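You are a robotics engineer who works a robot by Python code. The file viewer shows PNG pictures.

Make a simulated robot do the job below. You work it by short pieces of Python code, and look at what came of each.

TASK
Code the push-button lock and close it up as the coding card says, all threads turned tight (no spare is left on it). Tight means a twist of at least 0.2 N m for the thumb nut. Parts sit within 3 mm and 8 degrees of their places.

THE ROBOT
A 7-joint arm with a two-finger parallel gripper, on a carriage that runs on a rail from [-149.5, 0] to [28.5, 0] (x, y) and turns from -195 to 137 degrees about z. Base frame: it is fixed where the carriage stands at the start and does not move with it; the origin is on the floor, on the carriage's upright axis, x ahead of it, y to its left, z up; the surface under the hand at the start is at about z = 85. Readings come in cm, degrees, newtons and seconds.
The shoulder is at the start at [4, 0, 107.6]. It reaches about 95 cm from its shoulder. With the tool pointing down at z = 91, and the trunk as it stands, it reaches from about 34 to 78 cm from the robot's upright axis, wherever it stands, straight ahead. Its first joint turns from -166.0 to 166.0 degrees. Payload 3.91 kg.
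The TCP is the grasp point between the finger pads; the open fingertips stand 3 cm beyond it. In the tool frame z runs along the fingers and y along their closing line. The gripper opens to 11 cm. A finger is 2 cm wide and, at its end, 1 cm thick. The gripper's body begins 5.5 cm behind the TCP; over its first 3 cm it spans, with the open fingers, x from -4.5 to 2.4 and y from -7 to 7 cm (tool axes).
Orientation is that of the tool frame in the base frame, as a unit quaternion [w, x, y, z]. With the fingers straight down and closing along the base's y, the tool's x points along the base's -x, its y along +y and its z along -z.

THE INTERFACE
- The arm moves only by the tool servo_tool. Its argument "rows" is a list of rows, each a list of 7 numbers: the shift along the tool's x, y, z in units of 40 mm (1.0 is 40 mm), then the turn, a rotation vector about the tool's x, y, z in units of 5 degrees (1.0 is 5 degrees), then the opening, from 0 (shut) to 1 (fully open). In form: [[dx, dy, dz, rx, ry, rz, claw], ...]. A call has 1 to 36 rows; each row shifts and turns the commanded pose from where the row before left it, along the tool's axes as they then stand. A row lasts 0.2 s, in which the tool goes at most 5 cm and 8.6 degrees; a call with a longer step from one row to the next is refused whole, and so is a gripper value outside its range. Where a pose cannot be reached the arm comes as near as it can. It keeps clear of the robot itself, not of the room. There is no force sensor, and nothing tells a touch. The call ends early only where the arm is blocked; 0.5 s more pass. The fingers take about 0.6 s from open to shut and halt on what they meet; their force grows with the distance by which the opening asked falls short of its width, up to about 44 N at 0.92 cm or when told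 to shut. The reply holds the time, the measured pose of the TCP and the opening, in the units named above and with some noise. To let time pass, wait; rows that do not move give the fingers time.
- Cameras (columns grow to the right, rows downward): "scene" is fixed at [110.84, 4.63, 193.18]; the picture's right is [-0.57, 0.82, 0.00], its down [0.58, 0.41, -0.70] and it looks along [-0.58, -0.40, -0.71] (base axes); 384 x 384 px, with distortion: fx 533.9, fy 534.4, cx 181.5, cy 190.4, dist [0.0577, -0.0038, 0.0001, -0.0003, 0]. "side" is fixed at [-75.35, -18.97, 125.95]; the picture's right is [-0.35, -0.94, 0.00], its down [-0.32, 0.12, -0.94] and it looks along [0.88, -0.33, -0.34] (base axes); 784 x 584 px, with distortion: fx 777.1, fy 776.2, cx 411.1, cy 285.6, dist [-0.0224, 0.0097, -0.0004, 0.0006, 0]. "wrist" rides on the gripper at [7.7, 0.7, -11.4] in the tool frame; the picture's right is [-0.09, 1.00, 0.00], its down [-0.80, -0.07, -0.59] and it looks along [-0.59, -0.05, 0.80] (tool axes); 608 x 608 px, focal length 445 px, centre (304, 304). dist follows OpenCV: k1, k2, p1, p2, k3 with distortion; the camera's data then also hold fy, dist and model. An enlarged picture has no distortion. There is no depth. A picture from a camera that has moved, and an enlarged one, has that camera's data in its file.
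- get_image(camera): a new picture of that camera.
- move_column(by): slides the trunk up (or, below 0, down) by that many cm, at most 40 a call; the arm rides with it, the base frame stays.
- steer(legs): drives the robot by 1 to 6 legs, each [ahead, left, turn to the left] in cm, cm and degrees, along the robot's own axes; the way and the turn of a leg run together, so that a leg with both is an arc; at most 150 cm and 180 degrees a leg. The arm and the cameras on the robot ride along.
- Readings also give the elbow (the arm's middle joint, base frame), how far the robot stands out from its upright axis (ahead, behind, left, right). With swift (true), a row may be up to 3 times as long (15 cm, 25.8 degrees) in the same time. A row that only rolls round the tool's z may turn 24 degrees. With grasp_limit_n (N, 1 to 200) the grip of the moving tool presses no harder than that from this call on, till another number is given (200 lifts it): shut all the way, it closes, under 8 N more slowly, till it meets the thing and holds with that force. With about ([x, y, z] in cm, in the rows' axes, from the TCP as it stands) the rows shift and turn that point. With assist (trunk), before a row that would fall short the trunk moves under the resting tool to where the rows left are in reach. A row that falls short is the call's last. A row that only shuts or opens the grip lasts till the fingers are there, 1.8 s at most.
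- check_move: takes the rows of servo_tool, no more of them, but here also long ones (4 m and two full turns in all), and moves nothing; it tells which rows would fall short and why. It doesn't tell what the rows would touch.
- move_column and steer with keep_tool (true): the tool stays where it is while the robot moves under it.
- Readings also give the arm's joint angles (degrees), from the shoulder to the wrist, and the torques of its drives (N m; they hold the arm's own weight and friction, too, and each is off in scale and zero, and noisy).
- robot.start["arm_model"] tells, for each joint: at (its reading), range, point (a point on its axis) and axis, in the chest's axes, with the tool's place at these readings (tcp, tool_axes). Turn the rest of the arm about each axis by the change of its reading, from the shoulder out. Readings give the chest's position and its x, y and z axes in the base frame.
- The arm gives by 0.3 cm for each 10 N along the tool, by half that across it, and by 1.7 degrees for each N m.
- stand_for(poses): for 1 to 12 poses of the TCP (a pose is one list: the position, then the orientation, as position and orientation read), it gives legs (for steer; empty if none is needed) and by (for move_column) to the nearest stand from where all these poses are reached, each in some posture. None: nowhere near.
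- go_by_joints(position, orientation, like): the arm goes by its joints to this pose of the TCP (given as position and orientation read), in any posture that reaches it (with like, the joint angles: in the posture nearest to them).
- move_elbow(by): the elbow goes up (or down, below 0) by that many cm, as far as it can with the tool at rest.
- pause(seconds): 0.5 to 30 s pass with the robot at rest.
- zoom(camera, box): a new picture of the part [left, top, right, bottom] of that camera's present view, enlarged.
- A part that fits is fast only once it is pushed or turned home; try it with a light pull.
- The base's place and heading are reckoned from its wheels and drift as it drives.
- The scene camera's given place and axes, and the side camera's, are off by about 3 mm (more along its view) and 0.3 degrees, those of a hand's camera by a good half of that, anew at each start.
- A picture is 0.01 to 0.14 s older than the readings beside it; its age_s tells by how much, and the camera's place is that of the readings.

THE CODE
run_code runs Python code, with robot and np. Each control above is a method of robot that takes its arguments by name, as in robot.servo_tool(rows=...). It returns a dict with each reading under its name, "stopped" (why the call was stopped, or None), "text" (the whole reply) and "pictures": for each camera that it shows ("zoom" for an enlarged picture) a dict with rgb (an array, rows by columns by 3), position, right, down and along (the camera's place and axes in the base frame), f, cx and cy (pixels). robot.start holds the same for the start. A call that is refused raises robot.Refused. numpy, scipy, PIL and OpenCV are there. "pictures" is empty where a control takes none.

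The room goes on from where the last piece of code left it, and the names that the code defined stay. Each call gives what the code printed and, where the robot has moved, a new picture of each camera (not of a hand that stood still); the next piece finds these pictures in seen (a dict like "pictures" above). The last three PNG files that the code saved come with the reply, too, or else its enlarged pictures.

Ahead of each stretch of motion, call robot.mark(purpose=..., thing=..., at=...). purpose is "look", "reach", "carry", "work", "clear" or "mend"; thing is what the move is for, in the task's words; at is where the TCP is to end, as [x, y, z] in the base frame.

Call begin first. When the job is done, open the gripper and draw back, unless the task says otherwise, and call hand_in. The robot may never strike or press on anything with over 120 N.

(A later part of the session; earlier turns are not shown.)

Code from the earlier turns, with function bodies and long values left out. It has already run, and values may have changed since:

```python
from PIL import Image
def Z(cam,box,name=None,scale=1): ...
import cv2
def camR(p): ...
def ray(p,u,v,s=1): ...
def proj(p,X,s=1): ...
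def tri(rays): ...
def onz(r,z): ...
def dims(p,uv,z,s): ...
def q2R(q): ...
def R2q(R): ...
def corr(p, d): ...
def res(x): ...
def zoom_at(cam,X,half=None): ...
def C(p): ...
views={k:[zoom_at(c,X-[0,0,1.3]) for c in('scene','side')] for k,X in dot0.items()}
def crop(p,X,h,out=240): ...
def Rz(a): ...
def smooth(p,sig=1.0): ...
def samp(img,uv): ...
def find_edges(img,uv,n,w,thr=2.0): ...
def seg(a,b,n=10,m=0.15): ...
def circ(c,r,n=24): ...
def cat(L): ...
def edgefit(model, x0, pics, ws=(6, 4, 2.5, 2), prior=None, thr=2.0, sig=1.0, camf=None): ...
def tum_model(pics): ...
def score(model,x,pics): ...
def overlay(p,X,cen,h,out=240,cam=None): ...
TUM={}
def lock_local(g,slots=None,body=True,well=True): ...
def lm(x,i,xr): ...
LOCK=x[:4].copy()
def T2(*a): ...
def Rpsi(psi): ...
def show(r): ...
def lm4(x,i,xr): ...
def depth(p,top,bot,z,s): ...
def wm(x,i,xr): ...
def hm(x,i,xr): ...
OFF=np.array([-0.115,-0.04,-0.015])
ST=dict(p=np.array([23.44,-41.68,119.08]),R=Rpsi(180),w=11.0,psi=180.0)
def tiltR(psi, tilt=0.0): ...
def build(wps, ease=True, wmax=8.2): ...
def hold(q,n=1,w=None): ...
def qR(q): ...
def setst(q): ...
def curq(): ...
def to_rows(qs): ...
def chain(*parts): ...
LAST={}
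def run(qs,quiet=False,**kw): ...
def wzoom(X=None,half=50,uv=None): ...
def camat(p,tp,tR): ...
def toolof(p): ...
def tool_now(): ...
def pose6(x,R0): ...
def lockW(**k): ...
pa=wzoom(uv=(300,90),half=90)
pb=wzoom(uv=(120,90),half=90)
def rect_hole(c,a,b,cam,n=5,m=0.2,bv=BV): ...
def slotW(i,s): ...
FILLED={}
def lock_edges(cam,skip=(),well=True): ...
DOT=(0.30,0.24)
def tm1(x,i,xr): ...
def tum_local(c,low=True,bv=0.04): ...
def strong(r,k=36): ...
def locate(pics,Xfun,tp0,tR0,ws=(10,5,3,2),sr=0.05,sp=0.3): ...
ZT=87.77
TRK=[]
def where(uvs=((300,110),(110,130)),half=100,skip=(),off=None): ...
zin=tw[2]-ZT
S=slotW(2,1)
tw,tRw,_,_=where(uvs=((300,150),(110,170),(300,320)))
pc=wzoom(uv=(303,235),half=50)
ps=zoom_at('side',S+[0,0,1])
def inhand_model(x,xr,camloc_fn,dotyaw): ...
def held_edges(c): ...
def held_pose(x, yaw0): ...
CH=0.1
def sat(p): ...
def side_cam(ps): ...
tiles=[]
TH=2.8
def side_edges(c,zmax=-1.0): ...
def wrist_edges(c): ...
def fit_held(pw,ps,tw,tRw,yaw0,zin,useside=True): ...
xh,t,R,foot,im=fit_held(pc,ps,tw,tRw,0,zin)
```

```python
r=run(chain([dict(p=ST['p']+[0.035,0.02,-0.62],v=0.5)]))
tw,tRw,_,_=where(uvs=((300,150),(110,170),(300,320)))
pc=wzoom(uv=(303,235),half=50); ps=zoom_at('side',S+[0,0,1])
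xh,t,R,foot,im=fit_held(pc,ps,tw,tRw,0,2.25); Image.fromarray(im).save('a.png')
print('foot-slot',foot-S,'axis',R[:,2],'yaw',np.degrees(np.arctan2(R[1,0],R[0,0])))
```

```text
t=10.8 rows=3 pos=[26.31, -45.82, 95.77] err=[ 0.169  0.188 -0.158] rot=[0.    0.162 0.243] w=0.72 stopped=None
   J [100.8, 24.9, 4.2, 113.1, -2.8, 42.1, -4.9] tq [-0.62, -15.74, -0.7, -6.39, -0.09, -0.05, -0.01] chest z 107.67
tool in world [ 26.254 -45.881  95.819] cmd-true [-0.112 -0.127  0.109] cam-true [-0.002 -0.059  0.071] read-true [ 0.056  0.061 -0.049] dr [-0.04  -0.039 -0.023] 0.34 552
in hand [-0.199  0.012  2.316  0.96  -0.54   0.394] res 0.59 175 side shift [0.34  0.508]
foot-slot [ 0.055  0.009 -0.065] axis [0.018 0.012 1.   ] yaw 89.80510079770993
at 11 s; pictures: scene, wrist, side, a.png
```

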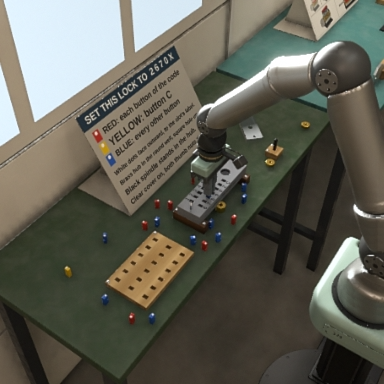

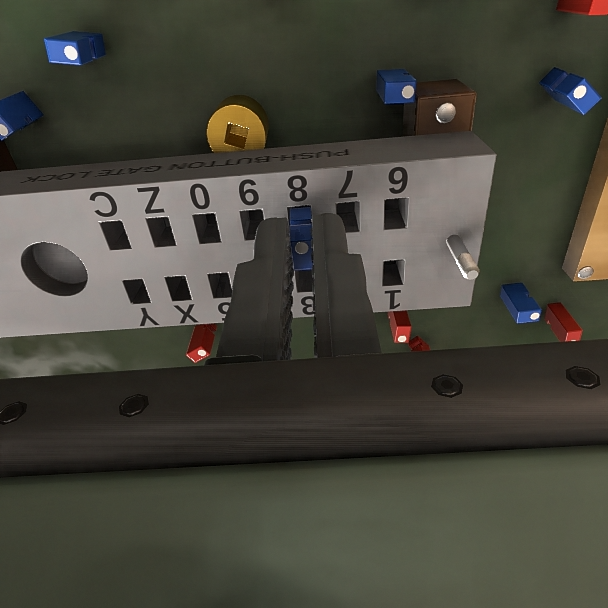

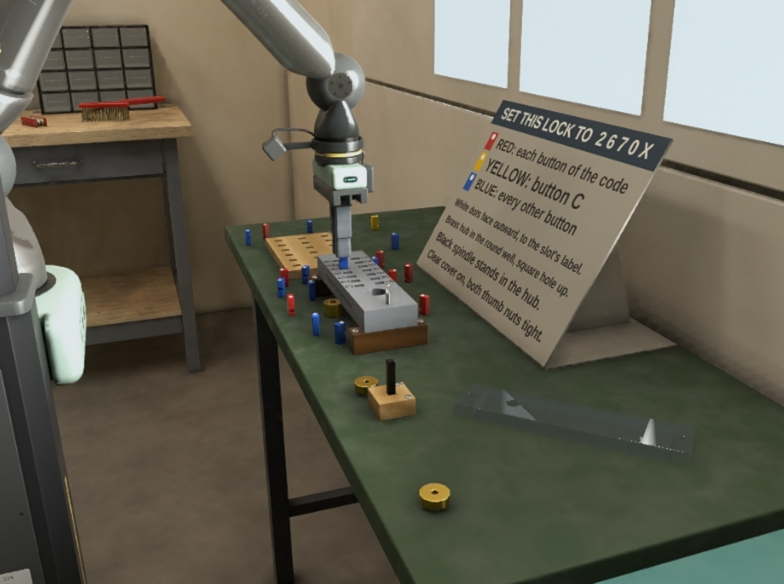

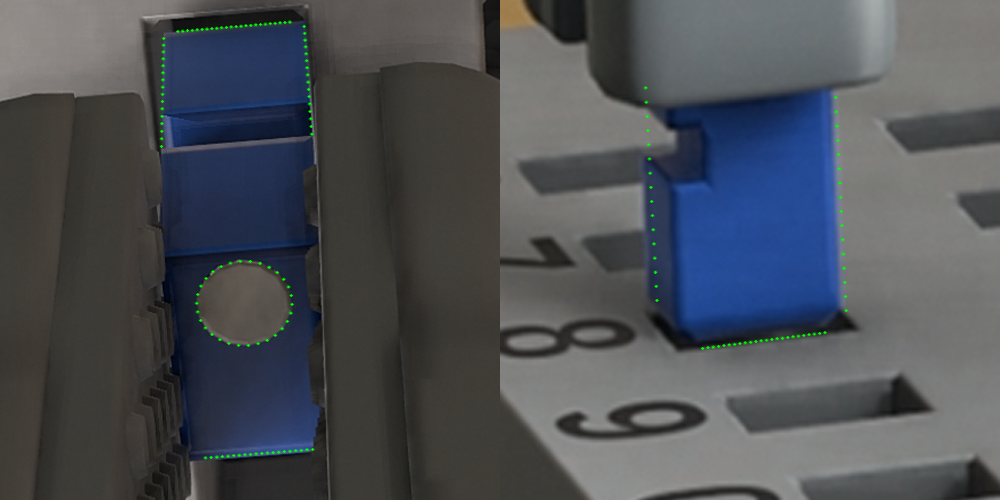

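```python
robot.mark(purpose='carry',thing='blue tumbler into slot 8',at=list(S+[0,0,3.12]))
r=run(chain([dict(p=ST['p']+[-0.06,-0.03,-0.3],v=0.5),dict(p=ST['p']+[-0.07,-0.03,-1.92],v=0.7)]))
tw,tRw,_,_=where(uvs=((300,150),(110,170),(300,320)))
pc=wzoom(uv=(303,235),half=50); ps=zoom_at('side',S+[0,0,1])
Image.fromarray(np.hstack([pc['rgb'][:585],ps['rgb']])).save('a.png')
```

```text
t=12.0 rows=4 pos=[26.07, -45.97, 94.08] err=[-0.001  0.068  0.072] rot=[0.    0.162 0.243] w=0.72 stopped=None
   J [102.1, 26.9, 5.7, 113.5, -4.1, 39.8, -3.9] tq [-0.76, -15.19, -0.36, -5.71, -0.08, -0.26, -0.05] chest z 107.65
tool in world [ 26.177 -45.975  94.032] cmd-true [-0.106 -0.062 -0.024] cam-true [-0.074  0.008  0.017] read-true [-0.107  0.005  0.048] dr [-0.027 -0.005 -0.012] 0.18 509
at 12 s; pictures: scene, wrist, side, a.png
```

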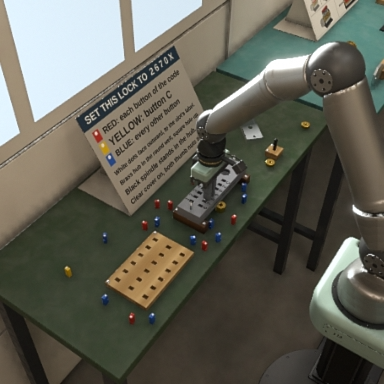

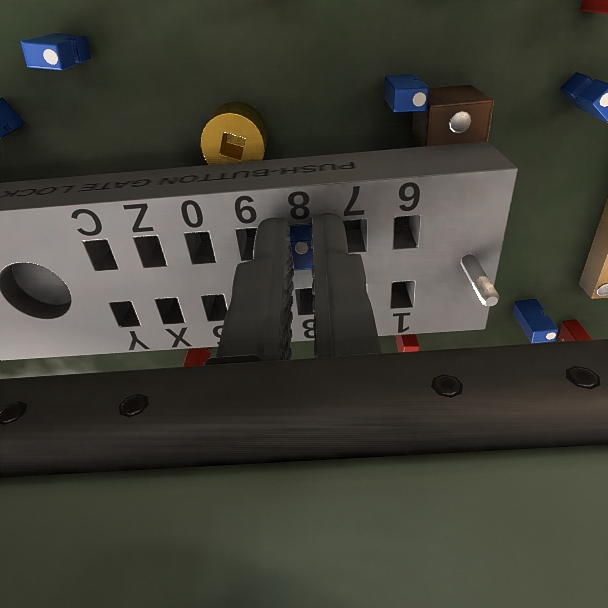

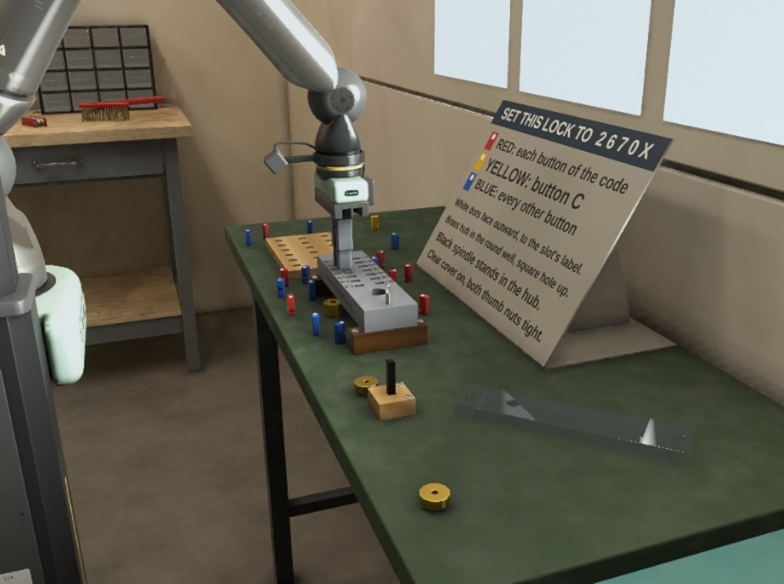

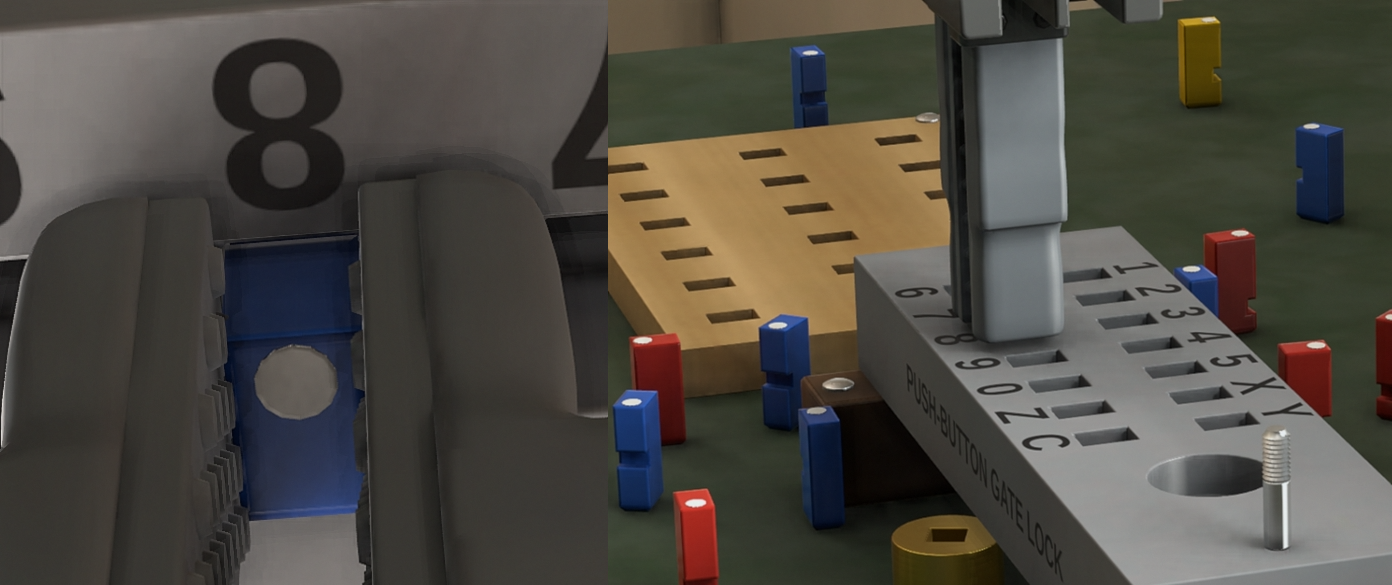

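```python
# label contours as extra landmarks, from located pictures
def labels_from(p,cam,cells):
    out=[]; k=150
    for i,s in cells:
        c=LOCK[:3]+np.array([(3-i)*1.9,s*2.8,0]); gx,gy=np.meshgrid(np.arange(-.8,.8,1/k),np.arange(-.62,.62,1/k))
        G=np.stack([c[0]+gx,c[1]+gy,c[2]+0*gx],-1); uv=proj(cam,G); H,W=p['rgb'].shape[:2]
        if uv.min()<2 or uv[...,0].max()>W-2 or uv[...,1].max()>H-2: print('off picture',i,s); continue
        im=cv2.GaussianBlur(samp(smooth(p,0.7).mean(2),uv),(0,0),1.2); lo,hi=np.percentile(im,[5,70])
        cs,_=cv2.findContours((im<(lo+hi)/2).astype(np.uint8),cv2.RETR_LIST,cv2.CHAIN_APPROX_NONE); Xs=[];Ts=[]
        gyi,gxi=np.gradient(im)
        for cn in cs:
            cn=cn[:,0]
            if len(cn)<80 or cn.min()<2 or cn[:,0].max()>im.shape[1]-3 or cn[:,1].max()>im.shape[0]-3: continue
            for u,v in cn[::22]:
                g=np.array([gxi[v,u],gyi[v,u]]); n=np.linalg.norm(g); d=((lo+hi)/2-im[v,u])/n*g/n/k
                Xs.append(G[v,u]+np.r_[d,0]); Ts.append([-g[1]/n,g[0]/n,0])
        if Xs: LAB[i,s]=(np.array(Xs),np.array(Ts))
LAB={}
for uv,cells in(((120,215),[(6,1),(5,1)]),((230,210),[(4,1),(3,1)]),((350,205),[(2,1),(1,1),(0,1)])):
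    p=wzoom(uv=uv,half=85); labels_from(p,camat(p,tw,tRw),cells)
tp_,tR_=toolof(pa); E=lock_edges(C(pa)['position']-OFF); t1,R1,dr,e,n=locate([pa,pb],lambda i:E,tp_-OFF,tR_,ws=(6,4,3,2))
for p,cells in((pa,[(0,-1),(1,-1),(2,-1)]),(pb,[(4,-1),(5,-1),(3,-1)])): labels_from(p,camat(p,t1,R1),cells)
print({k:len(v[0]) for k,v in LAB.items()})
FILLED[2,1]='b_j'
OFF=np.array([-0.06,-0.03,0.05]); BIAS=np.array([-0.08,-0.04,0.06])
GD=0.62; ZG=ZT-GD+3; OPEN=1.9
NAME={'r':'red tumbler','b':'blue tumbler','y':'yellow tumbler'}
def go_pick(k,psi):
    global CUR
    T=TUM[k][:3]+BIAS; CUR=dict(k=k,psi=psi); a=ST['p'].copy()
    robot.mark(purpose='clear',thing='tumbler in its slot',at=[a[0],a[1],97.8])
    q1=chain(('hold',1,OPEN if ST['w']==0 else None))
    robot.mark(purpose='reach',thing=NAME[k[0]],at=[float(T[0]),float(T[1]),ZG])
    return run(chain(('hold',1,OPEN),[dict(p=np.r_[a[:2],98.0],v=1.8,r=2.2),dict(p=np.r_[T[:2],98.0],psi=psi,v=3.6,r=2.5),dict(p=np.r_[T[:2],ZG+1.5],v=2.0)]))
def look_pick():
    k=CUR['k']; tp,tR=tool_now(); Xt=tR.T@(TUM[k][:3]+OFF-[0,0,1]-tp); p=wzoom(Xt); c=C(p)
    def m(x,i,xr):
        cl=Rz(xr[3]).T@(c['position']-xr[:3]); X,T=cat([wrist_edges(cl),seg((-.5,.39*np.sign(cl[1]),-.01),(.5,.39*np.sign(cl[1]),-.01),10),seg((.6,-.4,0),(.6,.4,0),12),seg((-.6,-.4,0),(-.6,.4,0),12)])
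        R=Rz(x[3]); return X@R.T+x[:3],T@R.T
    def sc(x):
        f=lambda r:samp(sat(p),proj(c,circ((DOT[0],0,0.02),r,24)[0]@Rz(x[3]).T+x[:3])[None]).mean()
        return f(0.27)-f(0.21)-f(0.1)
    x00=np.r_[TUM[k][:2]+OFF[:2],ZT+OFF[2],TUM[k][3]]
    x0=max([x00+[a,b,0,0] for a in np.arange(-.4,.41,.025) for b in np.arange(-.4,.41,.025)],key=sc)
    x,e,n,_=edgefit(m,x0,[p],ws=(7,4,3,2),prior=lambda x:strong([(x[2]-x00[2])/0.02],9),thr=1.5)
    d=tR.T@(x[:3]-tp); psi_now=np.degrees(np.arctan2(tR[1,0],tR[0,0])); dpsi=(x[3]+90-psi_now+90)%180-90
    CUR.update(x=x,tp=tp,dpsi=dpsi)
    print(k,'vs map',x-x00,'in tool',d,'dpsi',round(dpsi,2),'res',round(e,2),n)
    return overlay(p,m(x,0,x)[0],x[:3]-[0,0,1],230,500)
r=go_pick('r_e',177.0); im=look_pick()
ps=zoom_at('side',S); Image.fromarray(np.hstack([im,overlay(ps,np.array([S+[a,b,0.8] for a in(.4,-.4) for b in(.6,-.6)]),S,75,500)])).save('a.png')
```

```text
off picture 1 -1
off picture 2 -1
off picture 4 -1
off picture 5 -1
off picture 3 -1
{(6, 1): 31, (5, 1): 33, (4, 1): 31, (3, 1): 32, (2, 1): 13, (1, 1): 24, (0, 1): 32, (0, -1): 27}
t=16.2 rows=17 pos=[37.6, -39.63, 91.66] err=[0.047 0.071 0.01 ] rot=[0.    0.    0.021] w=1.93 stopped=None
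   J [101.7, 24.8, 22.5, 126.2, -17.7, 31.8, -62.9] tq [-0.4, -14.1, 0.65, -4.81, 0.03, 0.01, -0.11] chest z 107.62
r_e vs map [ 0.015 -0.023  0.027 -0.116] in tool [ 0.007 -0.091  3.768] dpsi -0.28 res 0.61 144
at 16 s; pictures: scene, wrist, side, a.png
```

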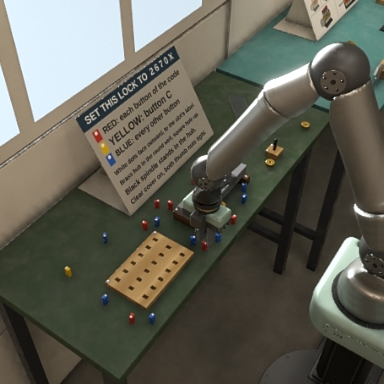

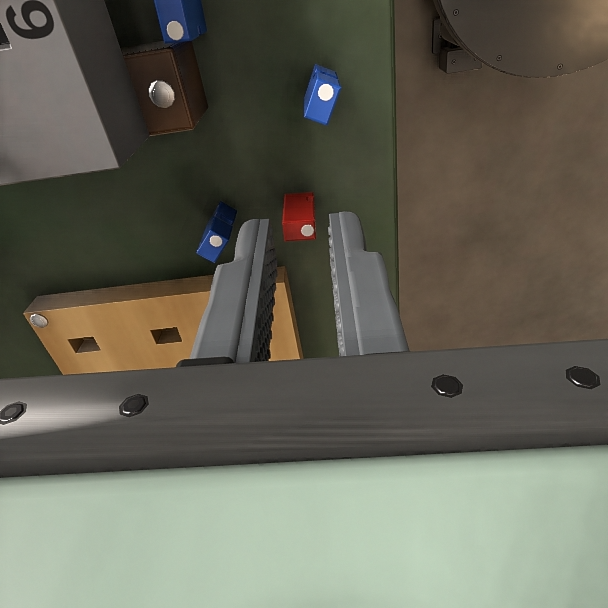

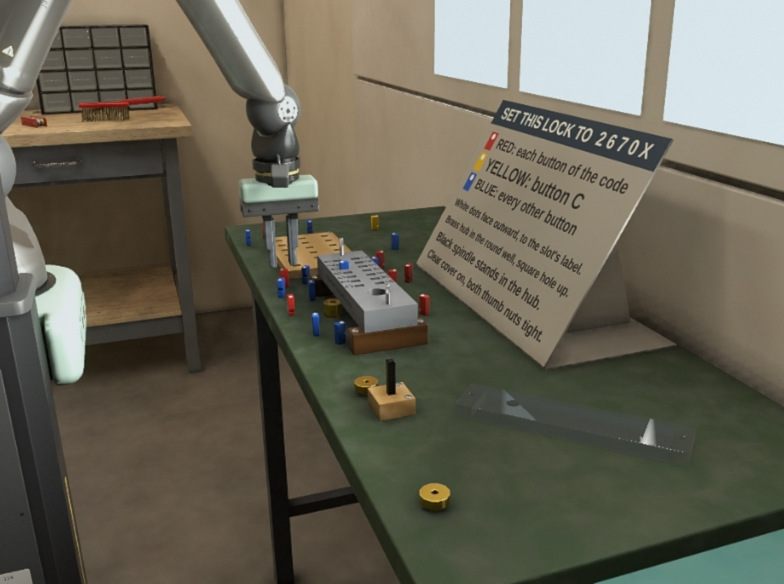

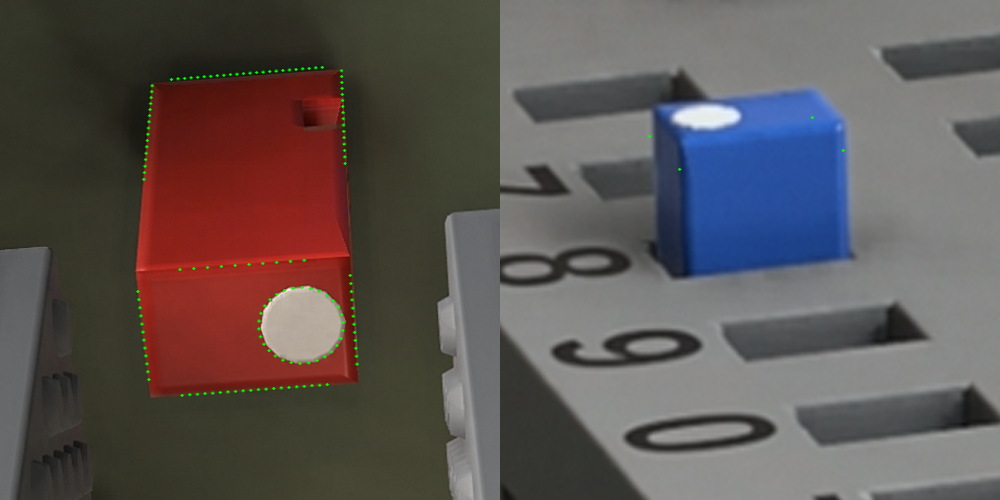

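```python
ca=camat(pa,t1,R1)
def fm(x,i,xr):
    out=[]
    for ii in(0,1,2):
        c=slotW(ii,-1); out.append(seg(c+[-.25,-.66,-x[0]],c+[.25,-.66,-x[0]],12,0))
    return cat(out)
x,e,n,_=edgefit(fm,[1.9],[pa],ws=(5,3,2),camf=lambda x,i:ca,thr=0.5); print('depth',x,e,n)
q=dict(pa); q['rgb']=((pa['rgb']/255.)**0.5*255).astype(np.uint8)
im1=overlay(q,np.vstack([fm([1.8],0,0)[0][::4],fm([2.0],0,0)[0][2::4]]),slotW(1,-1),180,700,ca)
cs_,_=side_cam(ps)
def tm(x,i,xr):
    X,T=tum_local(Rz(90).T@(cs_['position']-xr[:3]),low=False); R=Rz(90); return X@R.T+x[:3],T@R.T
x,e,n,_=edgefit(tm,S+[0,0,1.0],[ps],ws=(4,3,2),camf=lambda x,i:cs_,prior=lambda x:strong([(x[0]-S[0])/0.005])); print('seated top',x-S)
Image.fromarray(im1).save('a.png')
```

```text
depth [1.978] 0.29643049901442 33
seated top [-0.    -0.012  1.029]
at 16 s; pictures: a.png
```

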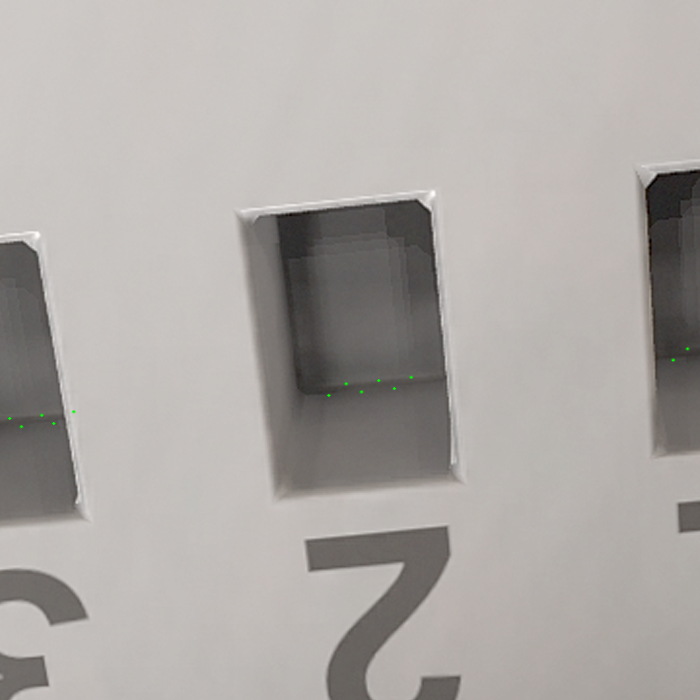

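```python
GD=0.72; ZG=ZT-GD+3; DEPTH=1.8
LBL={(i,1):'67890ZC'[i] for i in range(7)}; LBL.update({(i,-1):'12345XY'[i] for i in range(7)}); SL={v:k for k,v in LBL.items()}
def chroma(p):
    q={k:v for k,v in p.items() if not k.startswith('sm') and k!='sat'}
    a=np.sqrt(p['rgb'].astype(np.float32)/255)*255; a=a-0.8*a.mean(2,keepdims=True); q['sm1']=cv2.GaussianBlur(a*1.5,(0,0),1.0); return q
def pick_carry(lab,psi_slot):
    k=CUR['k']; x=CUR['x']; i,s=SL[lab]; S=slotW(i,s); CUR.update(slot=(i,s),S=S,psi_slot=psi_slot)
    assert k[0]==('r' if lab in '2670X' else 'y' if lab=='C' else 'b')
    psi=ST['psi']+CUR['dpsi']; dotdir=(x[3]+psi_slot-psi)%360; assert abs(dotdir-(90 if s>0 else 270))<5,dotdir
    CUR['yaw0']=90 if abs((x[3]-(psi-90)+180)%360-180)<20 else -90
    G=ST['p']+(x[:3]+[0,0,3-GD]-CUR['tp']); G[2]=0.5*G[2]+0.5*(ZG+BIAS[2]); H=S+BIAS+[0,0,3-GD+TH+0.42]
    robot.mark(purpose='reach',thing=NAME[k[0]],at=[float(v) for v in G])
    run(chain([dict(p=G+[0,0,0.9],psi=psi,v=0.8,r=0.3),dict(p=G,v=0.8)],('hold',1,0.0)),grasp_limit_n=15,quiet=True)
    r=LAST['r']; tp,tR=tool_now(); CUR['zin']=0.5*(tp[2]-OFF[2]+r['position'][2])-ZT; print('grip',r['gripper_width'],'zin',CUR['zin'])
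    assert 0.95<r['gripper_width']<1.3
    robot.mark(purpose='carry',thing=NAME[k[0]]+' to slot '+lab,at=[float(v) for v in S+[0,0,3.3]])
    return run(chain([dict(p=np.r_[G[:2],99.5],v=2.6,r=2.6),dict(p=np.r_[H[:2],99.5],psi=psi_slot,v=3.4,r=1.9),dict(p=H,v=1.1)]))
def hidden(X,cam,tw,tRw,w):
    # points hidden by the fingers, the gripper or standing tumblers
    hid=np.zeros(len(X),bool)
    def box(o,D,lo,hi):
        with np.errstate(divide='ignore',invalid='ignore'):
            a=(np.array(lo)-o)/D; b=(np.array(hi)-o)/D
        t0=np.minimum(a,b).max(1); t1=np.maximum(a,b).min(1); return (t0<t1)&(t1>0)&(t0<1)
    o=tRw.T@(cam-tw); D=(X-cam)@tRw
    hid|=box(o,D,[-1.15,-w/2-1.3,0],[1.15,w/2+1.3,3.1])|box(o,D,[-1.2,-w/2-1.8,-6],[1.2,w/2+1.8,0.2])|box(o,D,[-4.5,-8,-9],[2.5,8,-5.4])|box(o,D,[-.65,-.75,2],[.65,.75,5.2])
    for (i,s) in FILLED:
        c=slotW(i,s); hid|=box(cam,X-cam,c+[-.52,-.72,0.01],c+[.52,.72,1.1])
    return hid
def where(uvs=((270,120),(270,300)),half=100,quiet=False):
    pics=[wzoom(uv=u,half=half) for u in uvs]; tp,tR=toolof(pics[0]); cam=C(pics[0])['position']-OFF
    X,T=cat([lock_edges(cam)]+list(LAB.values())); ok=~hidden(X,cam,tp-OFF,tR,LAST['r']['gripper_width']); E=(X[ok],T[ok])
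    tw,tRw,dr,e,n=locate(pics,lambda i:E,tp-OFF,tR)
    TRK.append((ST['p'].copy(),ST['psi'],tw,tp,np.array(LAST['r']['position'])))
    if not quiet: print('tool',tw,'cmd-true',ST['p']-tw,'cam-true',tp-tw,'read-true',np.array(LAST['r']['position'])-tw,'dr',dr,round(e,2),n)
    return tw,tRw,pics,E
def look_slot():
    S=CUR['S']; uvs=((270,120),(270,300)) if (CUR['slot'][1]>0)==(CUR['psi_slot']>90) else ((335,120),(335,300))
    tw,tRw,pics,E=where(uvs); pw=wzoom(uv=(303,235)); ps=zoom_at('side',S+[0,0,1])
    cw_=camat(pw,tw,tRw); cs_,dsc=side_cam(ps); cams_=[cw_,cs_]; yaw0=CUR['yaw0']; zin=CUR['zin']
    def W(x):
        t,R=held_pose(x,yaw0); return tw+tRw@t,tRw@R
    def m(x,i,xr):
        t,R=W(xr); X,T=(wrist_edges,side_edges)[i](R.T@(cams_[i]['position']-t))
        if i==0: X[np.abs(X[:,2]+TH-CH)<1e-6,2]+=0.04
        t,R=W(x); return X@R.T+t,T@R.T
    def sc(x):
        t,R=W(x); f=lambda r:samp(sat(pw),proj(cw_,circ((DOT[0],0,0.02),r,24)[0]@R.T+t)[None]).mean()
        return f(0.27)-f(0.21)-f(0.1)
    x0=max([np.array([a,b,zin,0,0,0]) for a in np.arange(-.5,.51,.02) for b in np.arange(-.08,.081,.02)],key=sc)
    x,e,n,obs=edgefit(m,x0,[chroma(pw),chroma(ps)],ws=(8,5,3,2),camf=lambda x,i:cams_[i],prior=lambda x:strong([(x[2]-zin)/0.04,x[3]/0.5,x[4]/2,x[5]/3],4),thr=1.2)
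    t,R=W(x); foot=t+R@[0,0,-TH]; yaw=(np.degrees(np.arctan2(R[1,0],R[0,0]))-90*CUR['slot'][1]+180)%360-180
    im=np.hstack([overlay(pw,m(x,0,x)[0],t-[0,0,1.1],220,400,cw_),overlay(ps,m(x,1,x)[0],foot+[0,0,0.6],75,400,cs_),overlay(pics[0],E[0],S+tRw@[2.8,0,0],300,400,camat(pics[0],tw,tRw))])
    CUR.update(foot=foot,axis=R[:,2],yaw=yaw,tw=tw,xh=x)
    print('in hand',x,'res',round(e,2),n,'| foot-slot',foot-S,'axis',R[:,2],'yaw err',round(yaw,2))
    Image.fromarray(im).save('a.png'); return im
pick_carry('6',180.0); im=look_slot()
```

```text
grip 1.14 zin 2.2613141906154652
t=20.4 rows=10 pos=[29.79, -46.08, 96.15] err=[-0.086  0.088 -0.178] rot=[ 0.115 -0.229 -0.115] w=1.14 stopped=None
   J [113.2, 26.1, 24.7, 113.1, -15.1, 43.9, -79.6] tq [-1.07, -15.27, 1.02, -6.12, -0.17, -0.11, -0.06] chest z 107.46
tool [ 29.914 -46.116  96.293] cmd-true [-0.037 -0.052  0.035] cam-true [-0.16  -0.007  0.088] read-true [-0.124  0.036 -0.143] dr [ 0.003  0.012 -0.003] 0.12 539
in hand [ 0.034  0.022  2.172  0.271 -0.018  0.41 ] res 0.16 176 | foot-slot [-0.047  0.017  0.553] axis [-0.006  0.005  1.   ] yaw err -0.52
at 20 s; pictures: scene, wrist, side, a.png
```

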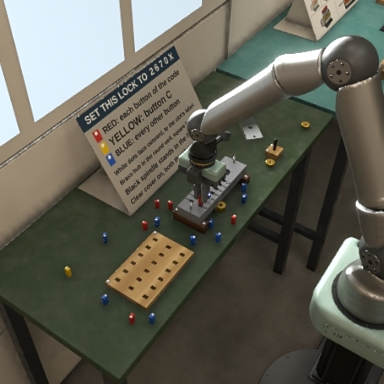

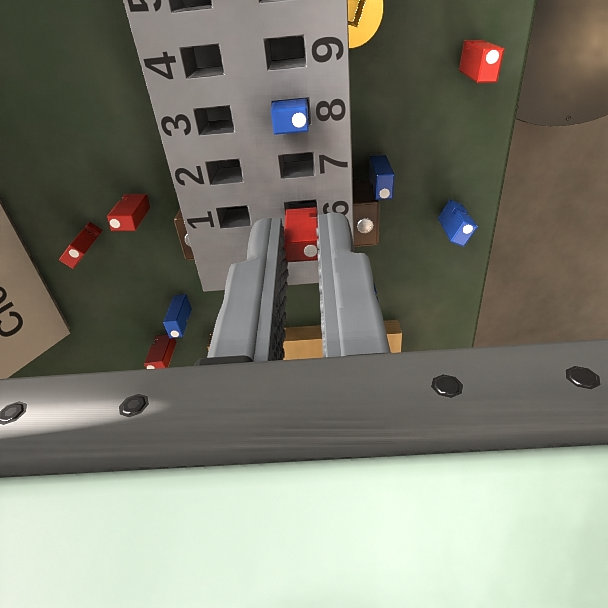

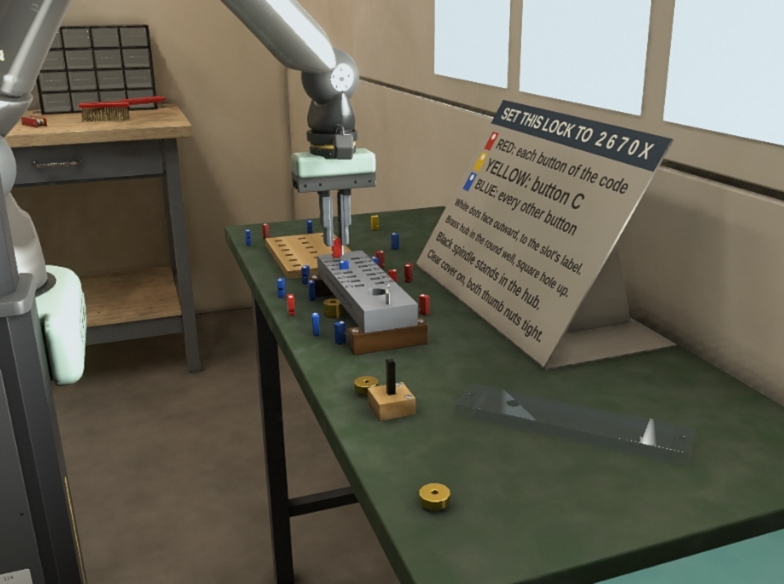

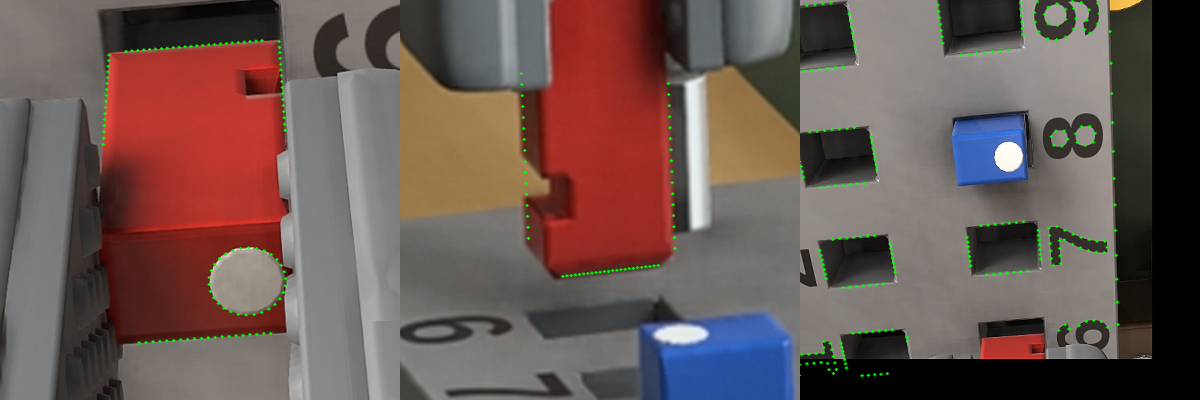

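```python
def insert(press=0.06):
    S=CUR['S']; d=S-CUR['foot']; h=-d[2]; p0=ST['p'].copy(); psi=ST['psi']-CUR['yaw']; lab=LBL[CUR['slot']]
    d[:2]-=0.4*CUR['axis'][:2]
    assert np.hypot(*d[:2])<0.35 and h>0.15 and abs(CUR['yaw'])<5
    dz=min(h+DEPTH+press,CUR['tw'][2]-3-S[2]-0.06)
    robot.mark(purpose='carry',thing=NAME[CUR['k'][0]]+' into slot '+lab,at=[float(v) for v in S+[0,0,3.2]])
    a=curq(); qs=[]
    for f,z in((0.8,0.25*h),(1,0.65*h),(1,h+0.1),(1,h+0.7),(1,h+1.35),(1,dz)):
        q=a.copy(); q[:2]+=f*d[:2]; q[2]-=z; q[3]+=f*(psi-a[3]); qs.append(q)
    r=run(qs)
    uvs=((270,120),(270,300)) if (CUR['slot'][1]>0)==(CUR['psi_slot']>90) else ((335,120),(335,300))
    tw,tRw,pics,E=where(uvs); pw=wzoom(uv=(303,235)); cw_=camat(pw,np.zeros(3),np.eye(3)); xh=CUR['xh']
    def m(x,i,xr):
        t,R=held_pose(np.r_[x[0],x[1],xh[2:]],CUR['yaw0']); X,T=circ((DOT[0],0,0.02),DOT[1],30); return X@R.T+t,T@R.T
    x,e,n,_=edgefit(m,xh[:2],[chroma(pw)],ws=(10,5,3),camf=lambda x,i:cw_)
    top=tw+tRw@np.r_[x,xh[2]]; print('dot moved in hand',x-xh[:2],round(e,2),'top-slot',top-S)
    Image.fromarray(overlay(pw,m(x,0,x)[0],[0,0,3],260,400,cw_)).save('a.png')
    ok=np.abs(x-xh[:2]).max()<0.08 and abs(top[2]-S[2]-1.0)<0.2 and e<1.2
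    if ok: FILLED[CUR['slot']]=CUR['k']
    return ok
print(insert(0.12))
```

```text
t=21.8 rows=6 pos=[29.87, -46.2, 94.03] err=[-0.055 -0.013  0.167] rot=[ 0.001 -0.229 -0.174] w=1.14 stopped=None
   J [112.0, 28.6, 23.5, 113.7, -16.6, 41.0, -78.6] tq [-0.92, -11.94, 0.91, -5.48, -0.13, -0.8, -0.07] chest z 107.48
tool [ 29.996 -46.181  93.981] cmd-true [-0.071 -0.005 -0.118] cam-true [-0.094 -0.01  -0.039] read-true [-0.126 -0.019  0.049] dr [ 0.001  0.007 -0.056] 0.26 495
dot moved in hand [-0.001  0.003] 0.32 top-slot [ 0.02  -0.031  1.041]
True
at 22 s; pictures: scene, wrist, side, a.png
```

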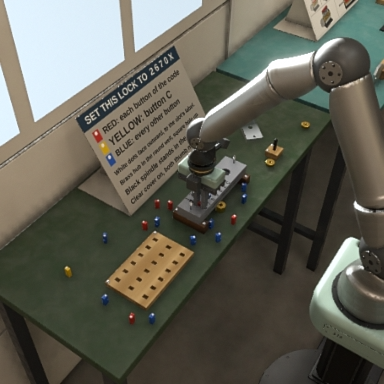

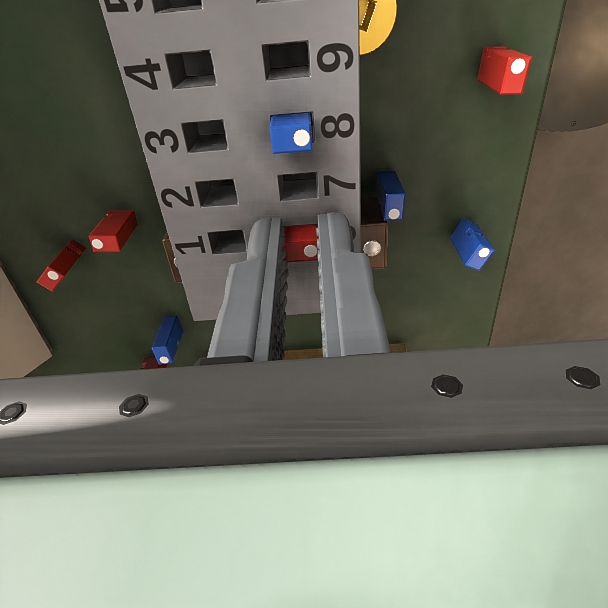

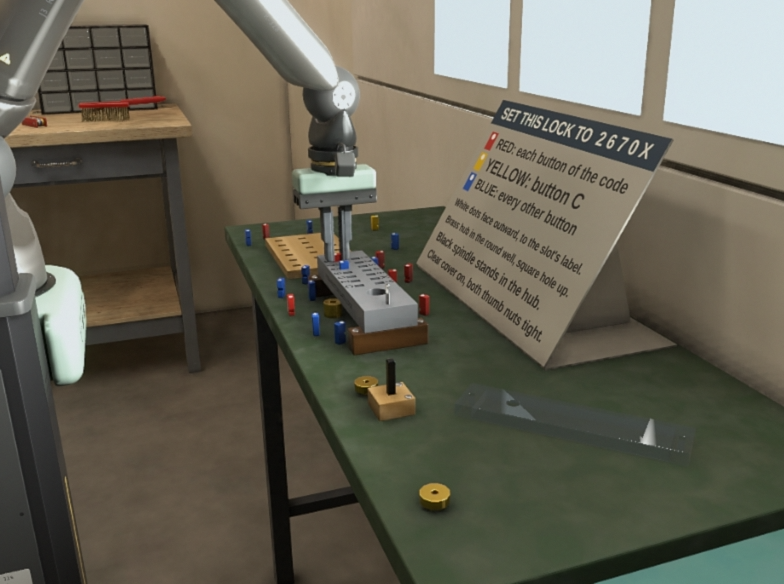

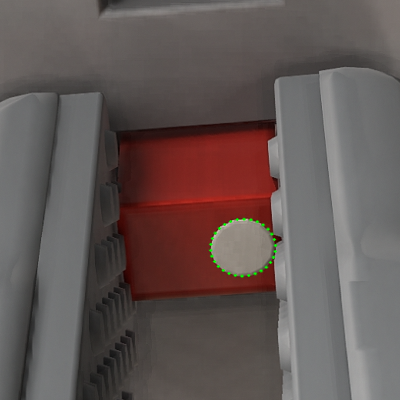

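```python
DEPTH=1.77; BIAS=np.array([-0.06,-0.04,0.03])
def let_go(thing='tumbler in its slot'):
    a=ST['p']; robot.mark(purpose='clear',thing=thing,at=[float(v) for v in a]); run(chain(('hold',1,OPEN)),quiet=True)
def go_pick(k,psi):
    global CUR
    T=TUM[k][:3]+BIAS; a=ST['p'].copy()
    if ST['w']==0: let_go()
    CUR=dict(k=k,psi=psi)
    robot.mark(purpose='reach',thing=NAME[k[0]],at=[float(T[0]),float(T[1]),ZG])
    qs=chain([dict(p=np.r_[a[:2],98.0],v=1.8,r=2.2),dict(p=np.r_[T[:2],98.0],psi=psi,v=3.8,r=2.5),dict(p=np.r_[T[:2],ZG+1.5],v=2.0)])
    c=robot.check_move(rows=to_rows(qs))['text']; assert 'every row' in c,c
    return run(qs)
def cycle(k,psi,lab,psi_slot,ins=True):
    go_pick(k,psi); im0=look_pick(); Image.fromarray(im0).save('b.png')
    d=CUR['x'][:2]-CUR['tp'][:2]; assert np.hypot(*d)<0.4 and abs(CUR['dpsi'])<5
    pick_carry(lab,psi_slot); im=look_slot(); Image.fromarray(np.hstack([cv2.resize(im0,(400,400)),im])).save('b.png')
    assert np.abs(CUR['axis'][:2]).max()<0.04
    if ins: ok=insert(0.02); print(lab,'seated',ok); assert ok
cycle('r_a',183.5,'2',180.0)
```

```text
t=25.1 rows=10 pos=[40.93, -56.3, 91.56] err=[0.061 0.025 0.01 ] rot=[ 0.01  -0.343  0.051] w=1.94 stopped=None
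   J [96.9, 43.6, 22.8, 91.0, -20.2, 49.4, -69.9] tq [-0.69, -19.43, 1.26, -6.21, -0.19, -0.03, 0.0] chest z 107.45
r_a vs map [-0.061 -0.088 -0.073  1.899] in tool [0.086 0.109 3.912] dpsi 1.08 res 0.54 145
grip 1.11 zin 2.211036595681037
t=29.5 rows=11 pos=[28.11, -48.78, 96.34] err=[0.114 0.188 0.042] rot=[0.115 0.229 0.115] w=1.11 stopped=None
   J [113.7, 29.6, 24.1, 107.5, -16.4, 46.5, -80.9] tq [-0.49, -17.43, 1.13, -6.6, -0.11, 0.09, -0.1] chest z 107.47
tool [ 27.977 -48.842  96.244] cmd-true [ 0.02  -0.125  0.054] cam-true [-0.031 -0.127  0.052] read-true [0.133 0.062 0.096] dr [-0.004  0.01  -0.012] 0.08 432
in hand [ 0.053  0.007  2.082 -0.15   0.133  0.018] res 0.27 170 | foot-slot [-0.146  0.096  0.594] axis [ 0.004 -0.002  1.   ] yaw err 0.12
t=31.0 rows=6 pos=[28.23, -49.06, 94.4] err=[0.089 0.003 0.486] rot=[0.    0.344 0.232] w=1.13 stopped=None
   J [112.6, 31.6, 23.0, 107.8, -17.5, 44.1, -79.9] tq [-1.84, -11.83, 1.0, -4.52, 0.0, -0.88, -0.05] chest z 107.65
tool [ 28.254 -49.014  94.306] cmd-true [-0.113 -0.048 -0.392] cam-true [-0.147  0.024  0.094] read-true [-0.024 -0.046  0.094] dr [-0.013  0.009  0.011] 0.11 515
dot moved in hand [ 0.058 -0.025] 1.81 top-slot [ 0.082 -0.107  1.456]
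2 seated False
Traceback (most recent call last):
  File "code32", line 20, in <module>
    cycle('r_a',183.5,'2',180.0)
    ~~~~~^^^^^^^^^^^^^^^^^^^^^^^
  File "code32", line 19, in cycle
    if ins: ok=insert(0.02); print(lab,'seated',ok); assert ok
                                                            ^^
AssertionError
at 31 s; pictures: scene, wrist, side, b.png, a.png
```

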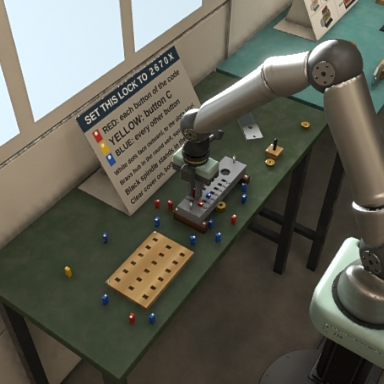

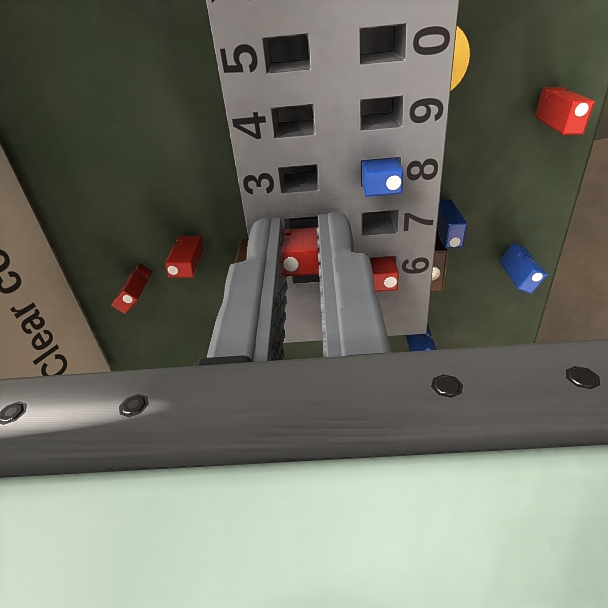

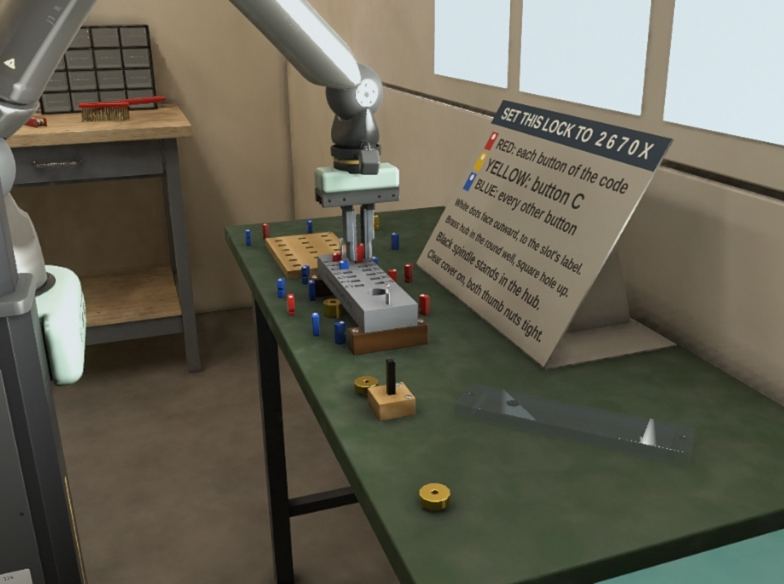

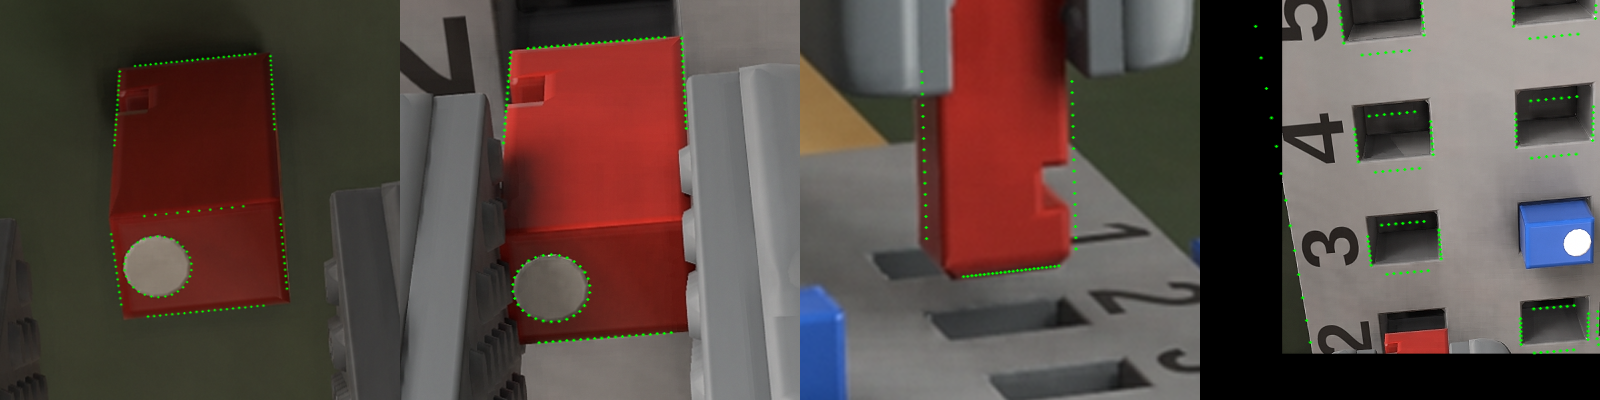

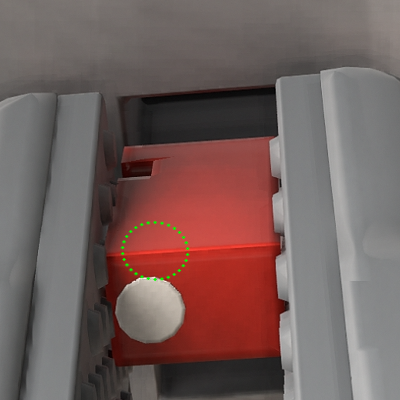

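```python
def edge_score(p,cam,X,T,sig=1.5):
    uv=proj(cam,X); H,W=p['rgb'].shape[:2]; d=proj(cam,X+0.01*T)-uv; d/=np.linalg.norm(d,axis=1)[:,None]; n=np.c_[-d[:,1],d[:,0]]; im=smooth(p,sig)
    g=np.linalg.norm(samp(im,(uv+1.5*n)[None])-samp(im,(uv-1.5*n)[None]),axis=2)[0]
    return np.sqrt(g)
def inside(p,cam,X,m=25):
    uv=proj(cam,X); H,W=p['rgb'].shape[:2]; return (uv[:,0]>m)&(uv[:,0]<W-m)&(uv[:,1]>m)&(uv[:,1]<H-m)
def fitq(pics,cams_,Es,w=4):
    o=[]
    for p,c,(X,T) in zip(pics,cams_,Es):
        uv=proj(c,X); d=proj(c,X+0.01*T)-uv; d/=np.linalg.norm(d,axis=1)[:,None]; n=np.c_[-d[:,1],d[:,0]]
        off,ok,g=find_edges(smooth(p,1.0),uv,n,w,1.5); k=inside(p,c,X,w+3); o.append((ok&(np.abs(off)<1.6))[k])
    return np.concatenate(o).mean()
def where(uvs=((270,120),(270,300)),half=100,quiet=False,extra=None,hide=None):
    pics=[wzoom(uv=u,half=half) for u in uvs]; tp,tR=toolof(pics[0]); cam=C(pics[0])['position']-OFF
    t0=(tp-OFF+np.array(LAST['r']['position'])-OFF*[1,1,0]+ST['p']-BIAS*0)/3 if extra is None else extra
    t0=0.5*(tp-OFF)+0.5*(np.array(LAST['r']['position'])-OFF*[1,1,0])
    X,T=cat([lock_edges(cam)]+list(LAB.values())); ok=~hidden(X,cam,t0,tR,LAST['r']['gripper_width'])
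    if hide is not None: ok&=~hide(X,cam,t0,tR)
    E=(X[ok],T[ok]); Ei=[(E[0][k],E[1][k]) for k in[inside(p,camat(p,t0,tR),E[0]) for p in pics]]
    def sc(t): return sum(edge_score(p,camat(p,t,tR),*e).sum() for p,e in zip(pics,Ei) if len(e[0]))
    t1=max([t0+[a,b,c] for a in np.arange(-.36,.37,.04) for b in np.arange(-.36,.37,.04) for c in(-.1,0,.1)],key=sc)
    tw,tRw,dr,e,n=locate(pics,lambda i:E,t1,tR,ws=(6,4,3,2))
    q=fitq(pics,[camat(p,tw,tRw) for p in pics],[E]*len(pics))
    TRK.append((ST['p'].copy(),ST['psi'],tw,tp,np.array(LAST['r']['position'])))
    if not quiet: print('tool',tw,'cmd-true',ST['p']-tw,'cam-true',tp-tw,'read-true',np.array(LAST['r']['position'])-tw,'dr',dr,'inliers',round(q,2))
    CUR['q']=q
    return tw,tRw,pics,E
tw,tRw,pics,E=where(((335,120),(335,300)))
S=CUR['S']; pw=wzoom(uv=(303,245)); ps=zoom_at('side',S+[0,0,1])
Image.fromarray(np.hstack([overlay(pics[0],E[0],S+tRw@[2.8,0,0],300,500,camat(pics[0],tw,tRw)),cv2.resize(pw['rgb'],(500,500)),overlay(ps,lock_edges(C(ps)['position'])[0],S+[0,0,1.2],100,500)])).save('a.png')
```

```text
tool [ 28.253 -49.014  94.308] cmd-true [-0.113 -0.048 -0.394] cam-true [-0.147  0.024  0.092] read-true [-0.023 -0.046  0.092] dr [-0.013  0.006  0.009] inliers 0.82
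at 31 s; pictures: a.png
```

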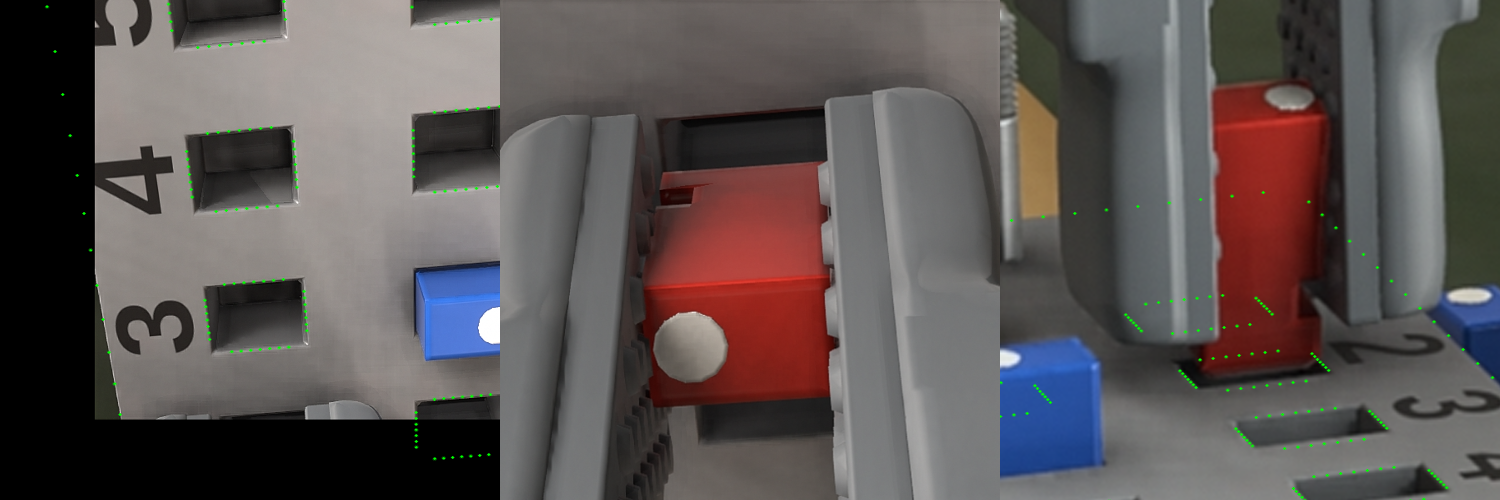

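```python
cw_=camat(pw,tw,tRw); cs_,dsc=side_cam(ps); cams_=[cw_,cs_]; yaw0=CUR['yaw0']; print(dsc)
def Wp(x):
    t,R=held_pose(x,yaw0); return tw+tRw@t,tRw@R
def full_m(x,i,xr):
    t,R=Wp(xr); c=R.T@(cams_[i]['position']-t)
    if i==0:
        X,T=cat([wrist_edges(c),seg((-.5,.39*np.sign(c[1]),-.01),(.5,.39*np.sign(c[1]),-.01),16)]); X[np.abs(X[:,2]+TH-CH)<1e-6,2]+=0.04
    else:
        sg=np.sign(c[1]); X,T=cat([circ((DOT[0],0,0.02),DOT[1],24),seg((-.3,sg*.4,0),(.5,sg*.4,0),14),seg((-.3,-sg*.4,0),(.5,-sg*.4,0),14),seg((.6,sg*.4,-.2),(.6,sg*.4,-1.8),14)])
    t,R=Wp(x); return X@R.T+t,T@R.T
dotw=tri([ray(cw_,(690-500)*608/500,347*608/500),ray(cs_,*(proj(cs_,S+[0,0,1.2])+(np.array([1289-1000,97])-250)*200/500))]); print('dot',dotw[0]-S,dotw[1])
dt=tRw.T@(dotw[0]-tw); best=[]
for tilt in range(-16,17,4):
    x0=np.r_[dt[0],0,dt[2],0,tilt,0]
    x,e,n,_=edgefit(full_m,x0,[pw,ps],ws=(6,4,3,2),camf=lambda x,i:cams_[i],prior=lambda x:strong([x[3]/1,x[5]/3],4),thr=1.2)
    q=fitq([pw,ps],cams_,[full_m(x,i,x) for i in(0,1)]); best.append((q,x)); print(tilt,x,round(q,2))
q,x=max(best,key=lambda a:a[0]); t,R=Wp(x); print('top',t-S,'foot',t-TH*R[:,2]-S,'axis',R[:,2]); xbad=x
Image.fromarray(np.hstack([overlay(pw,full_m(x,0,x)[0],t-[0,0,1],260,600,cw_),overlay(ps,full_m(x,1,x)[0],S+[0,0,1.4],100,600,cs_)])).save('a.png')
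```

```text
[0.301 0.485]
dot [-0.187 -0.384  2.757] [0.006 0.006]
-16 [  0.364   0.001   0.816   0.875 -15.523  -0.233] 0.54
-12 [  0.381   0.004   0.789  -0.893 -11.12    0.432] 0.79
-8 [ 0.377  0.003  0.804  0.967 -8.928  0.582] 0.63
-4 [ 0.401  0.007  0.792  1.3   -3.977  0.298] 0.63
0 [ 0.425  0.011  0.758  1.556 -1.451  1.044] 0.53
4 [0.408 0.006 0.752 1.117 3.242 1.42 ] 0.49
8 [0.424 0.009 0.688 0.421 8.06  0.9  ] 0.48
12 [0.395 0.006 0.736 2.124 7.384 2.294] 0.46
16 [ 0.32  -0.006  0.889  1.589 10.123  1.652] 0.35
top [-0.185 -0.085  2.752] foot [ 0.349 -0.045  0.004] axis [-0.191 -0.014  0.982]
at 31 s; pictures: a.png
```

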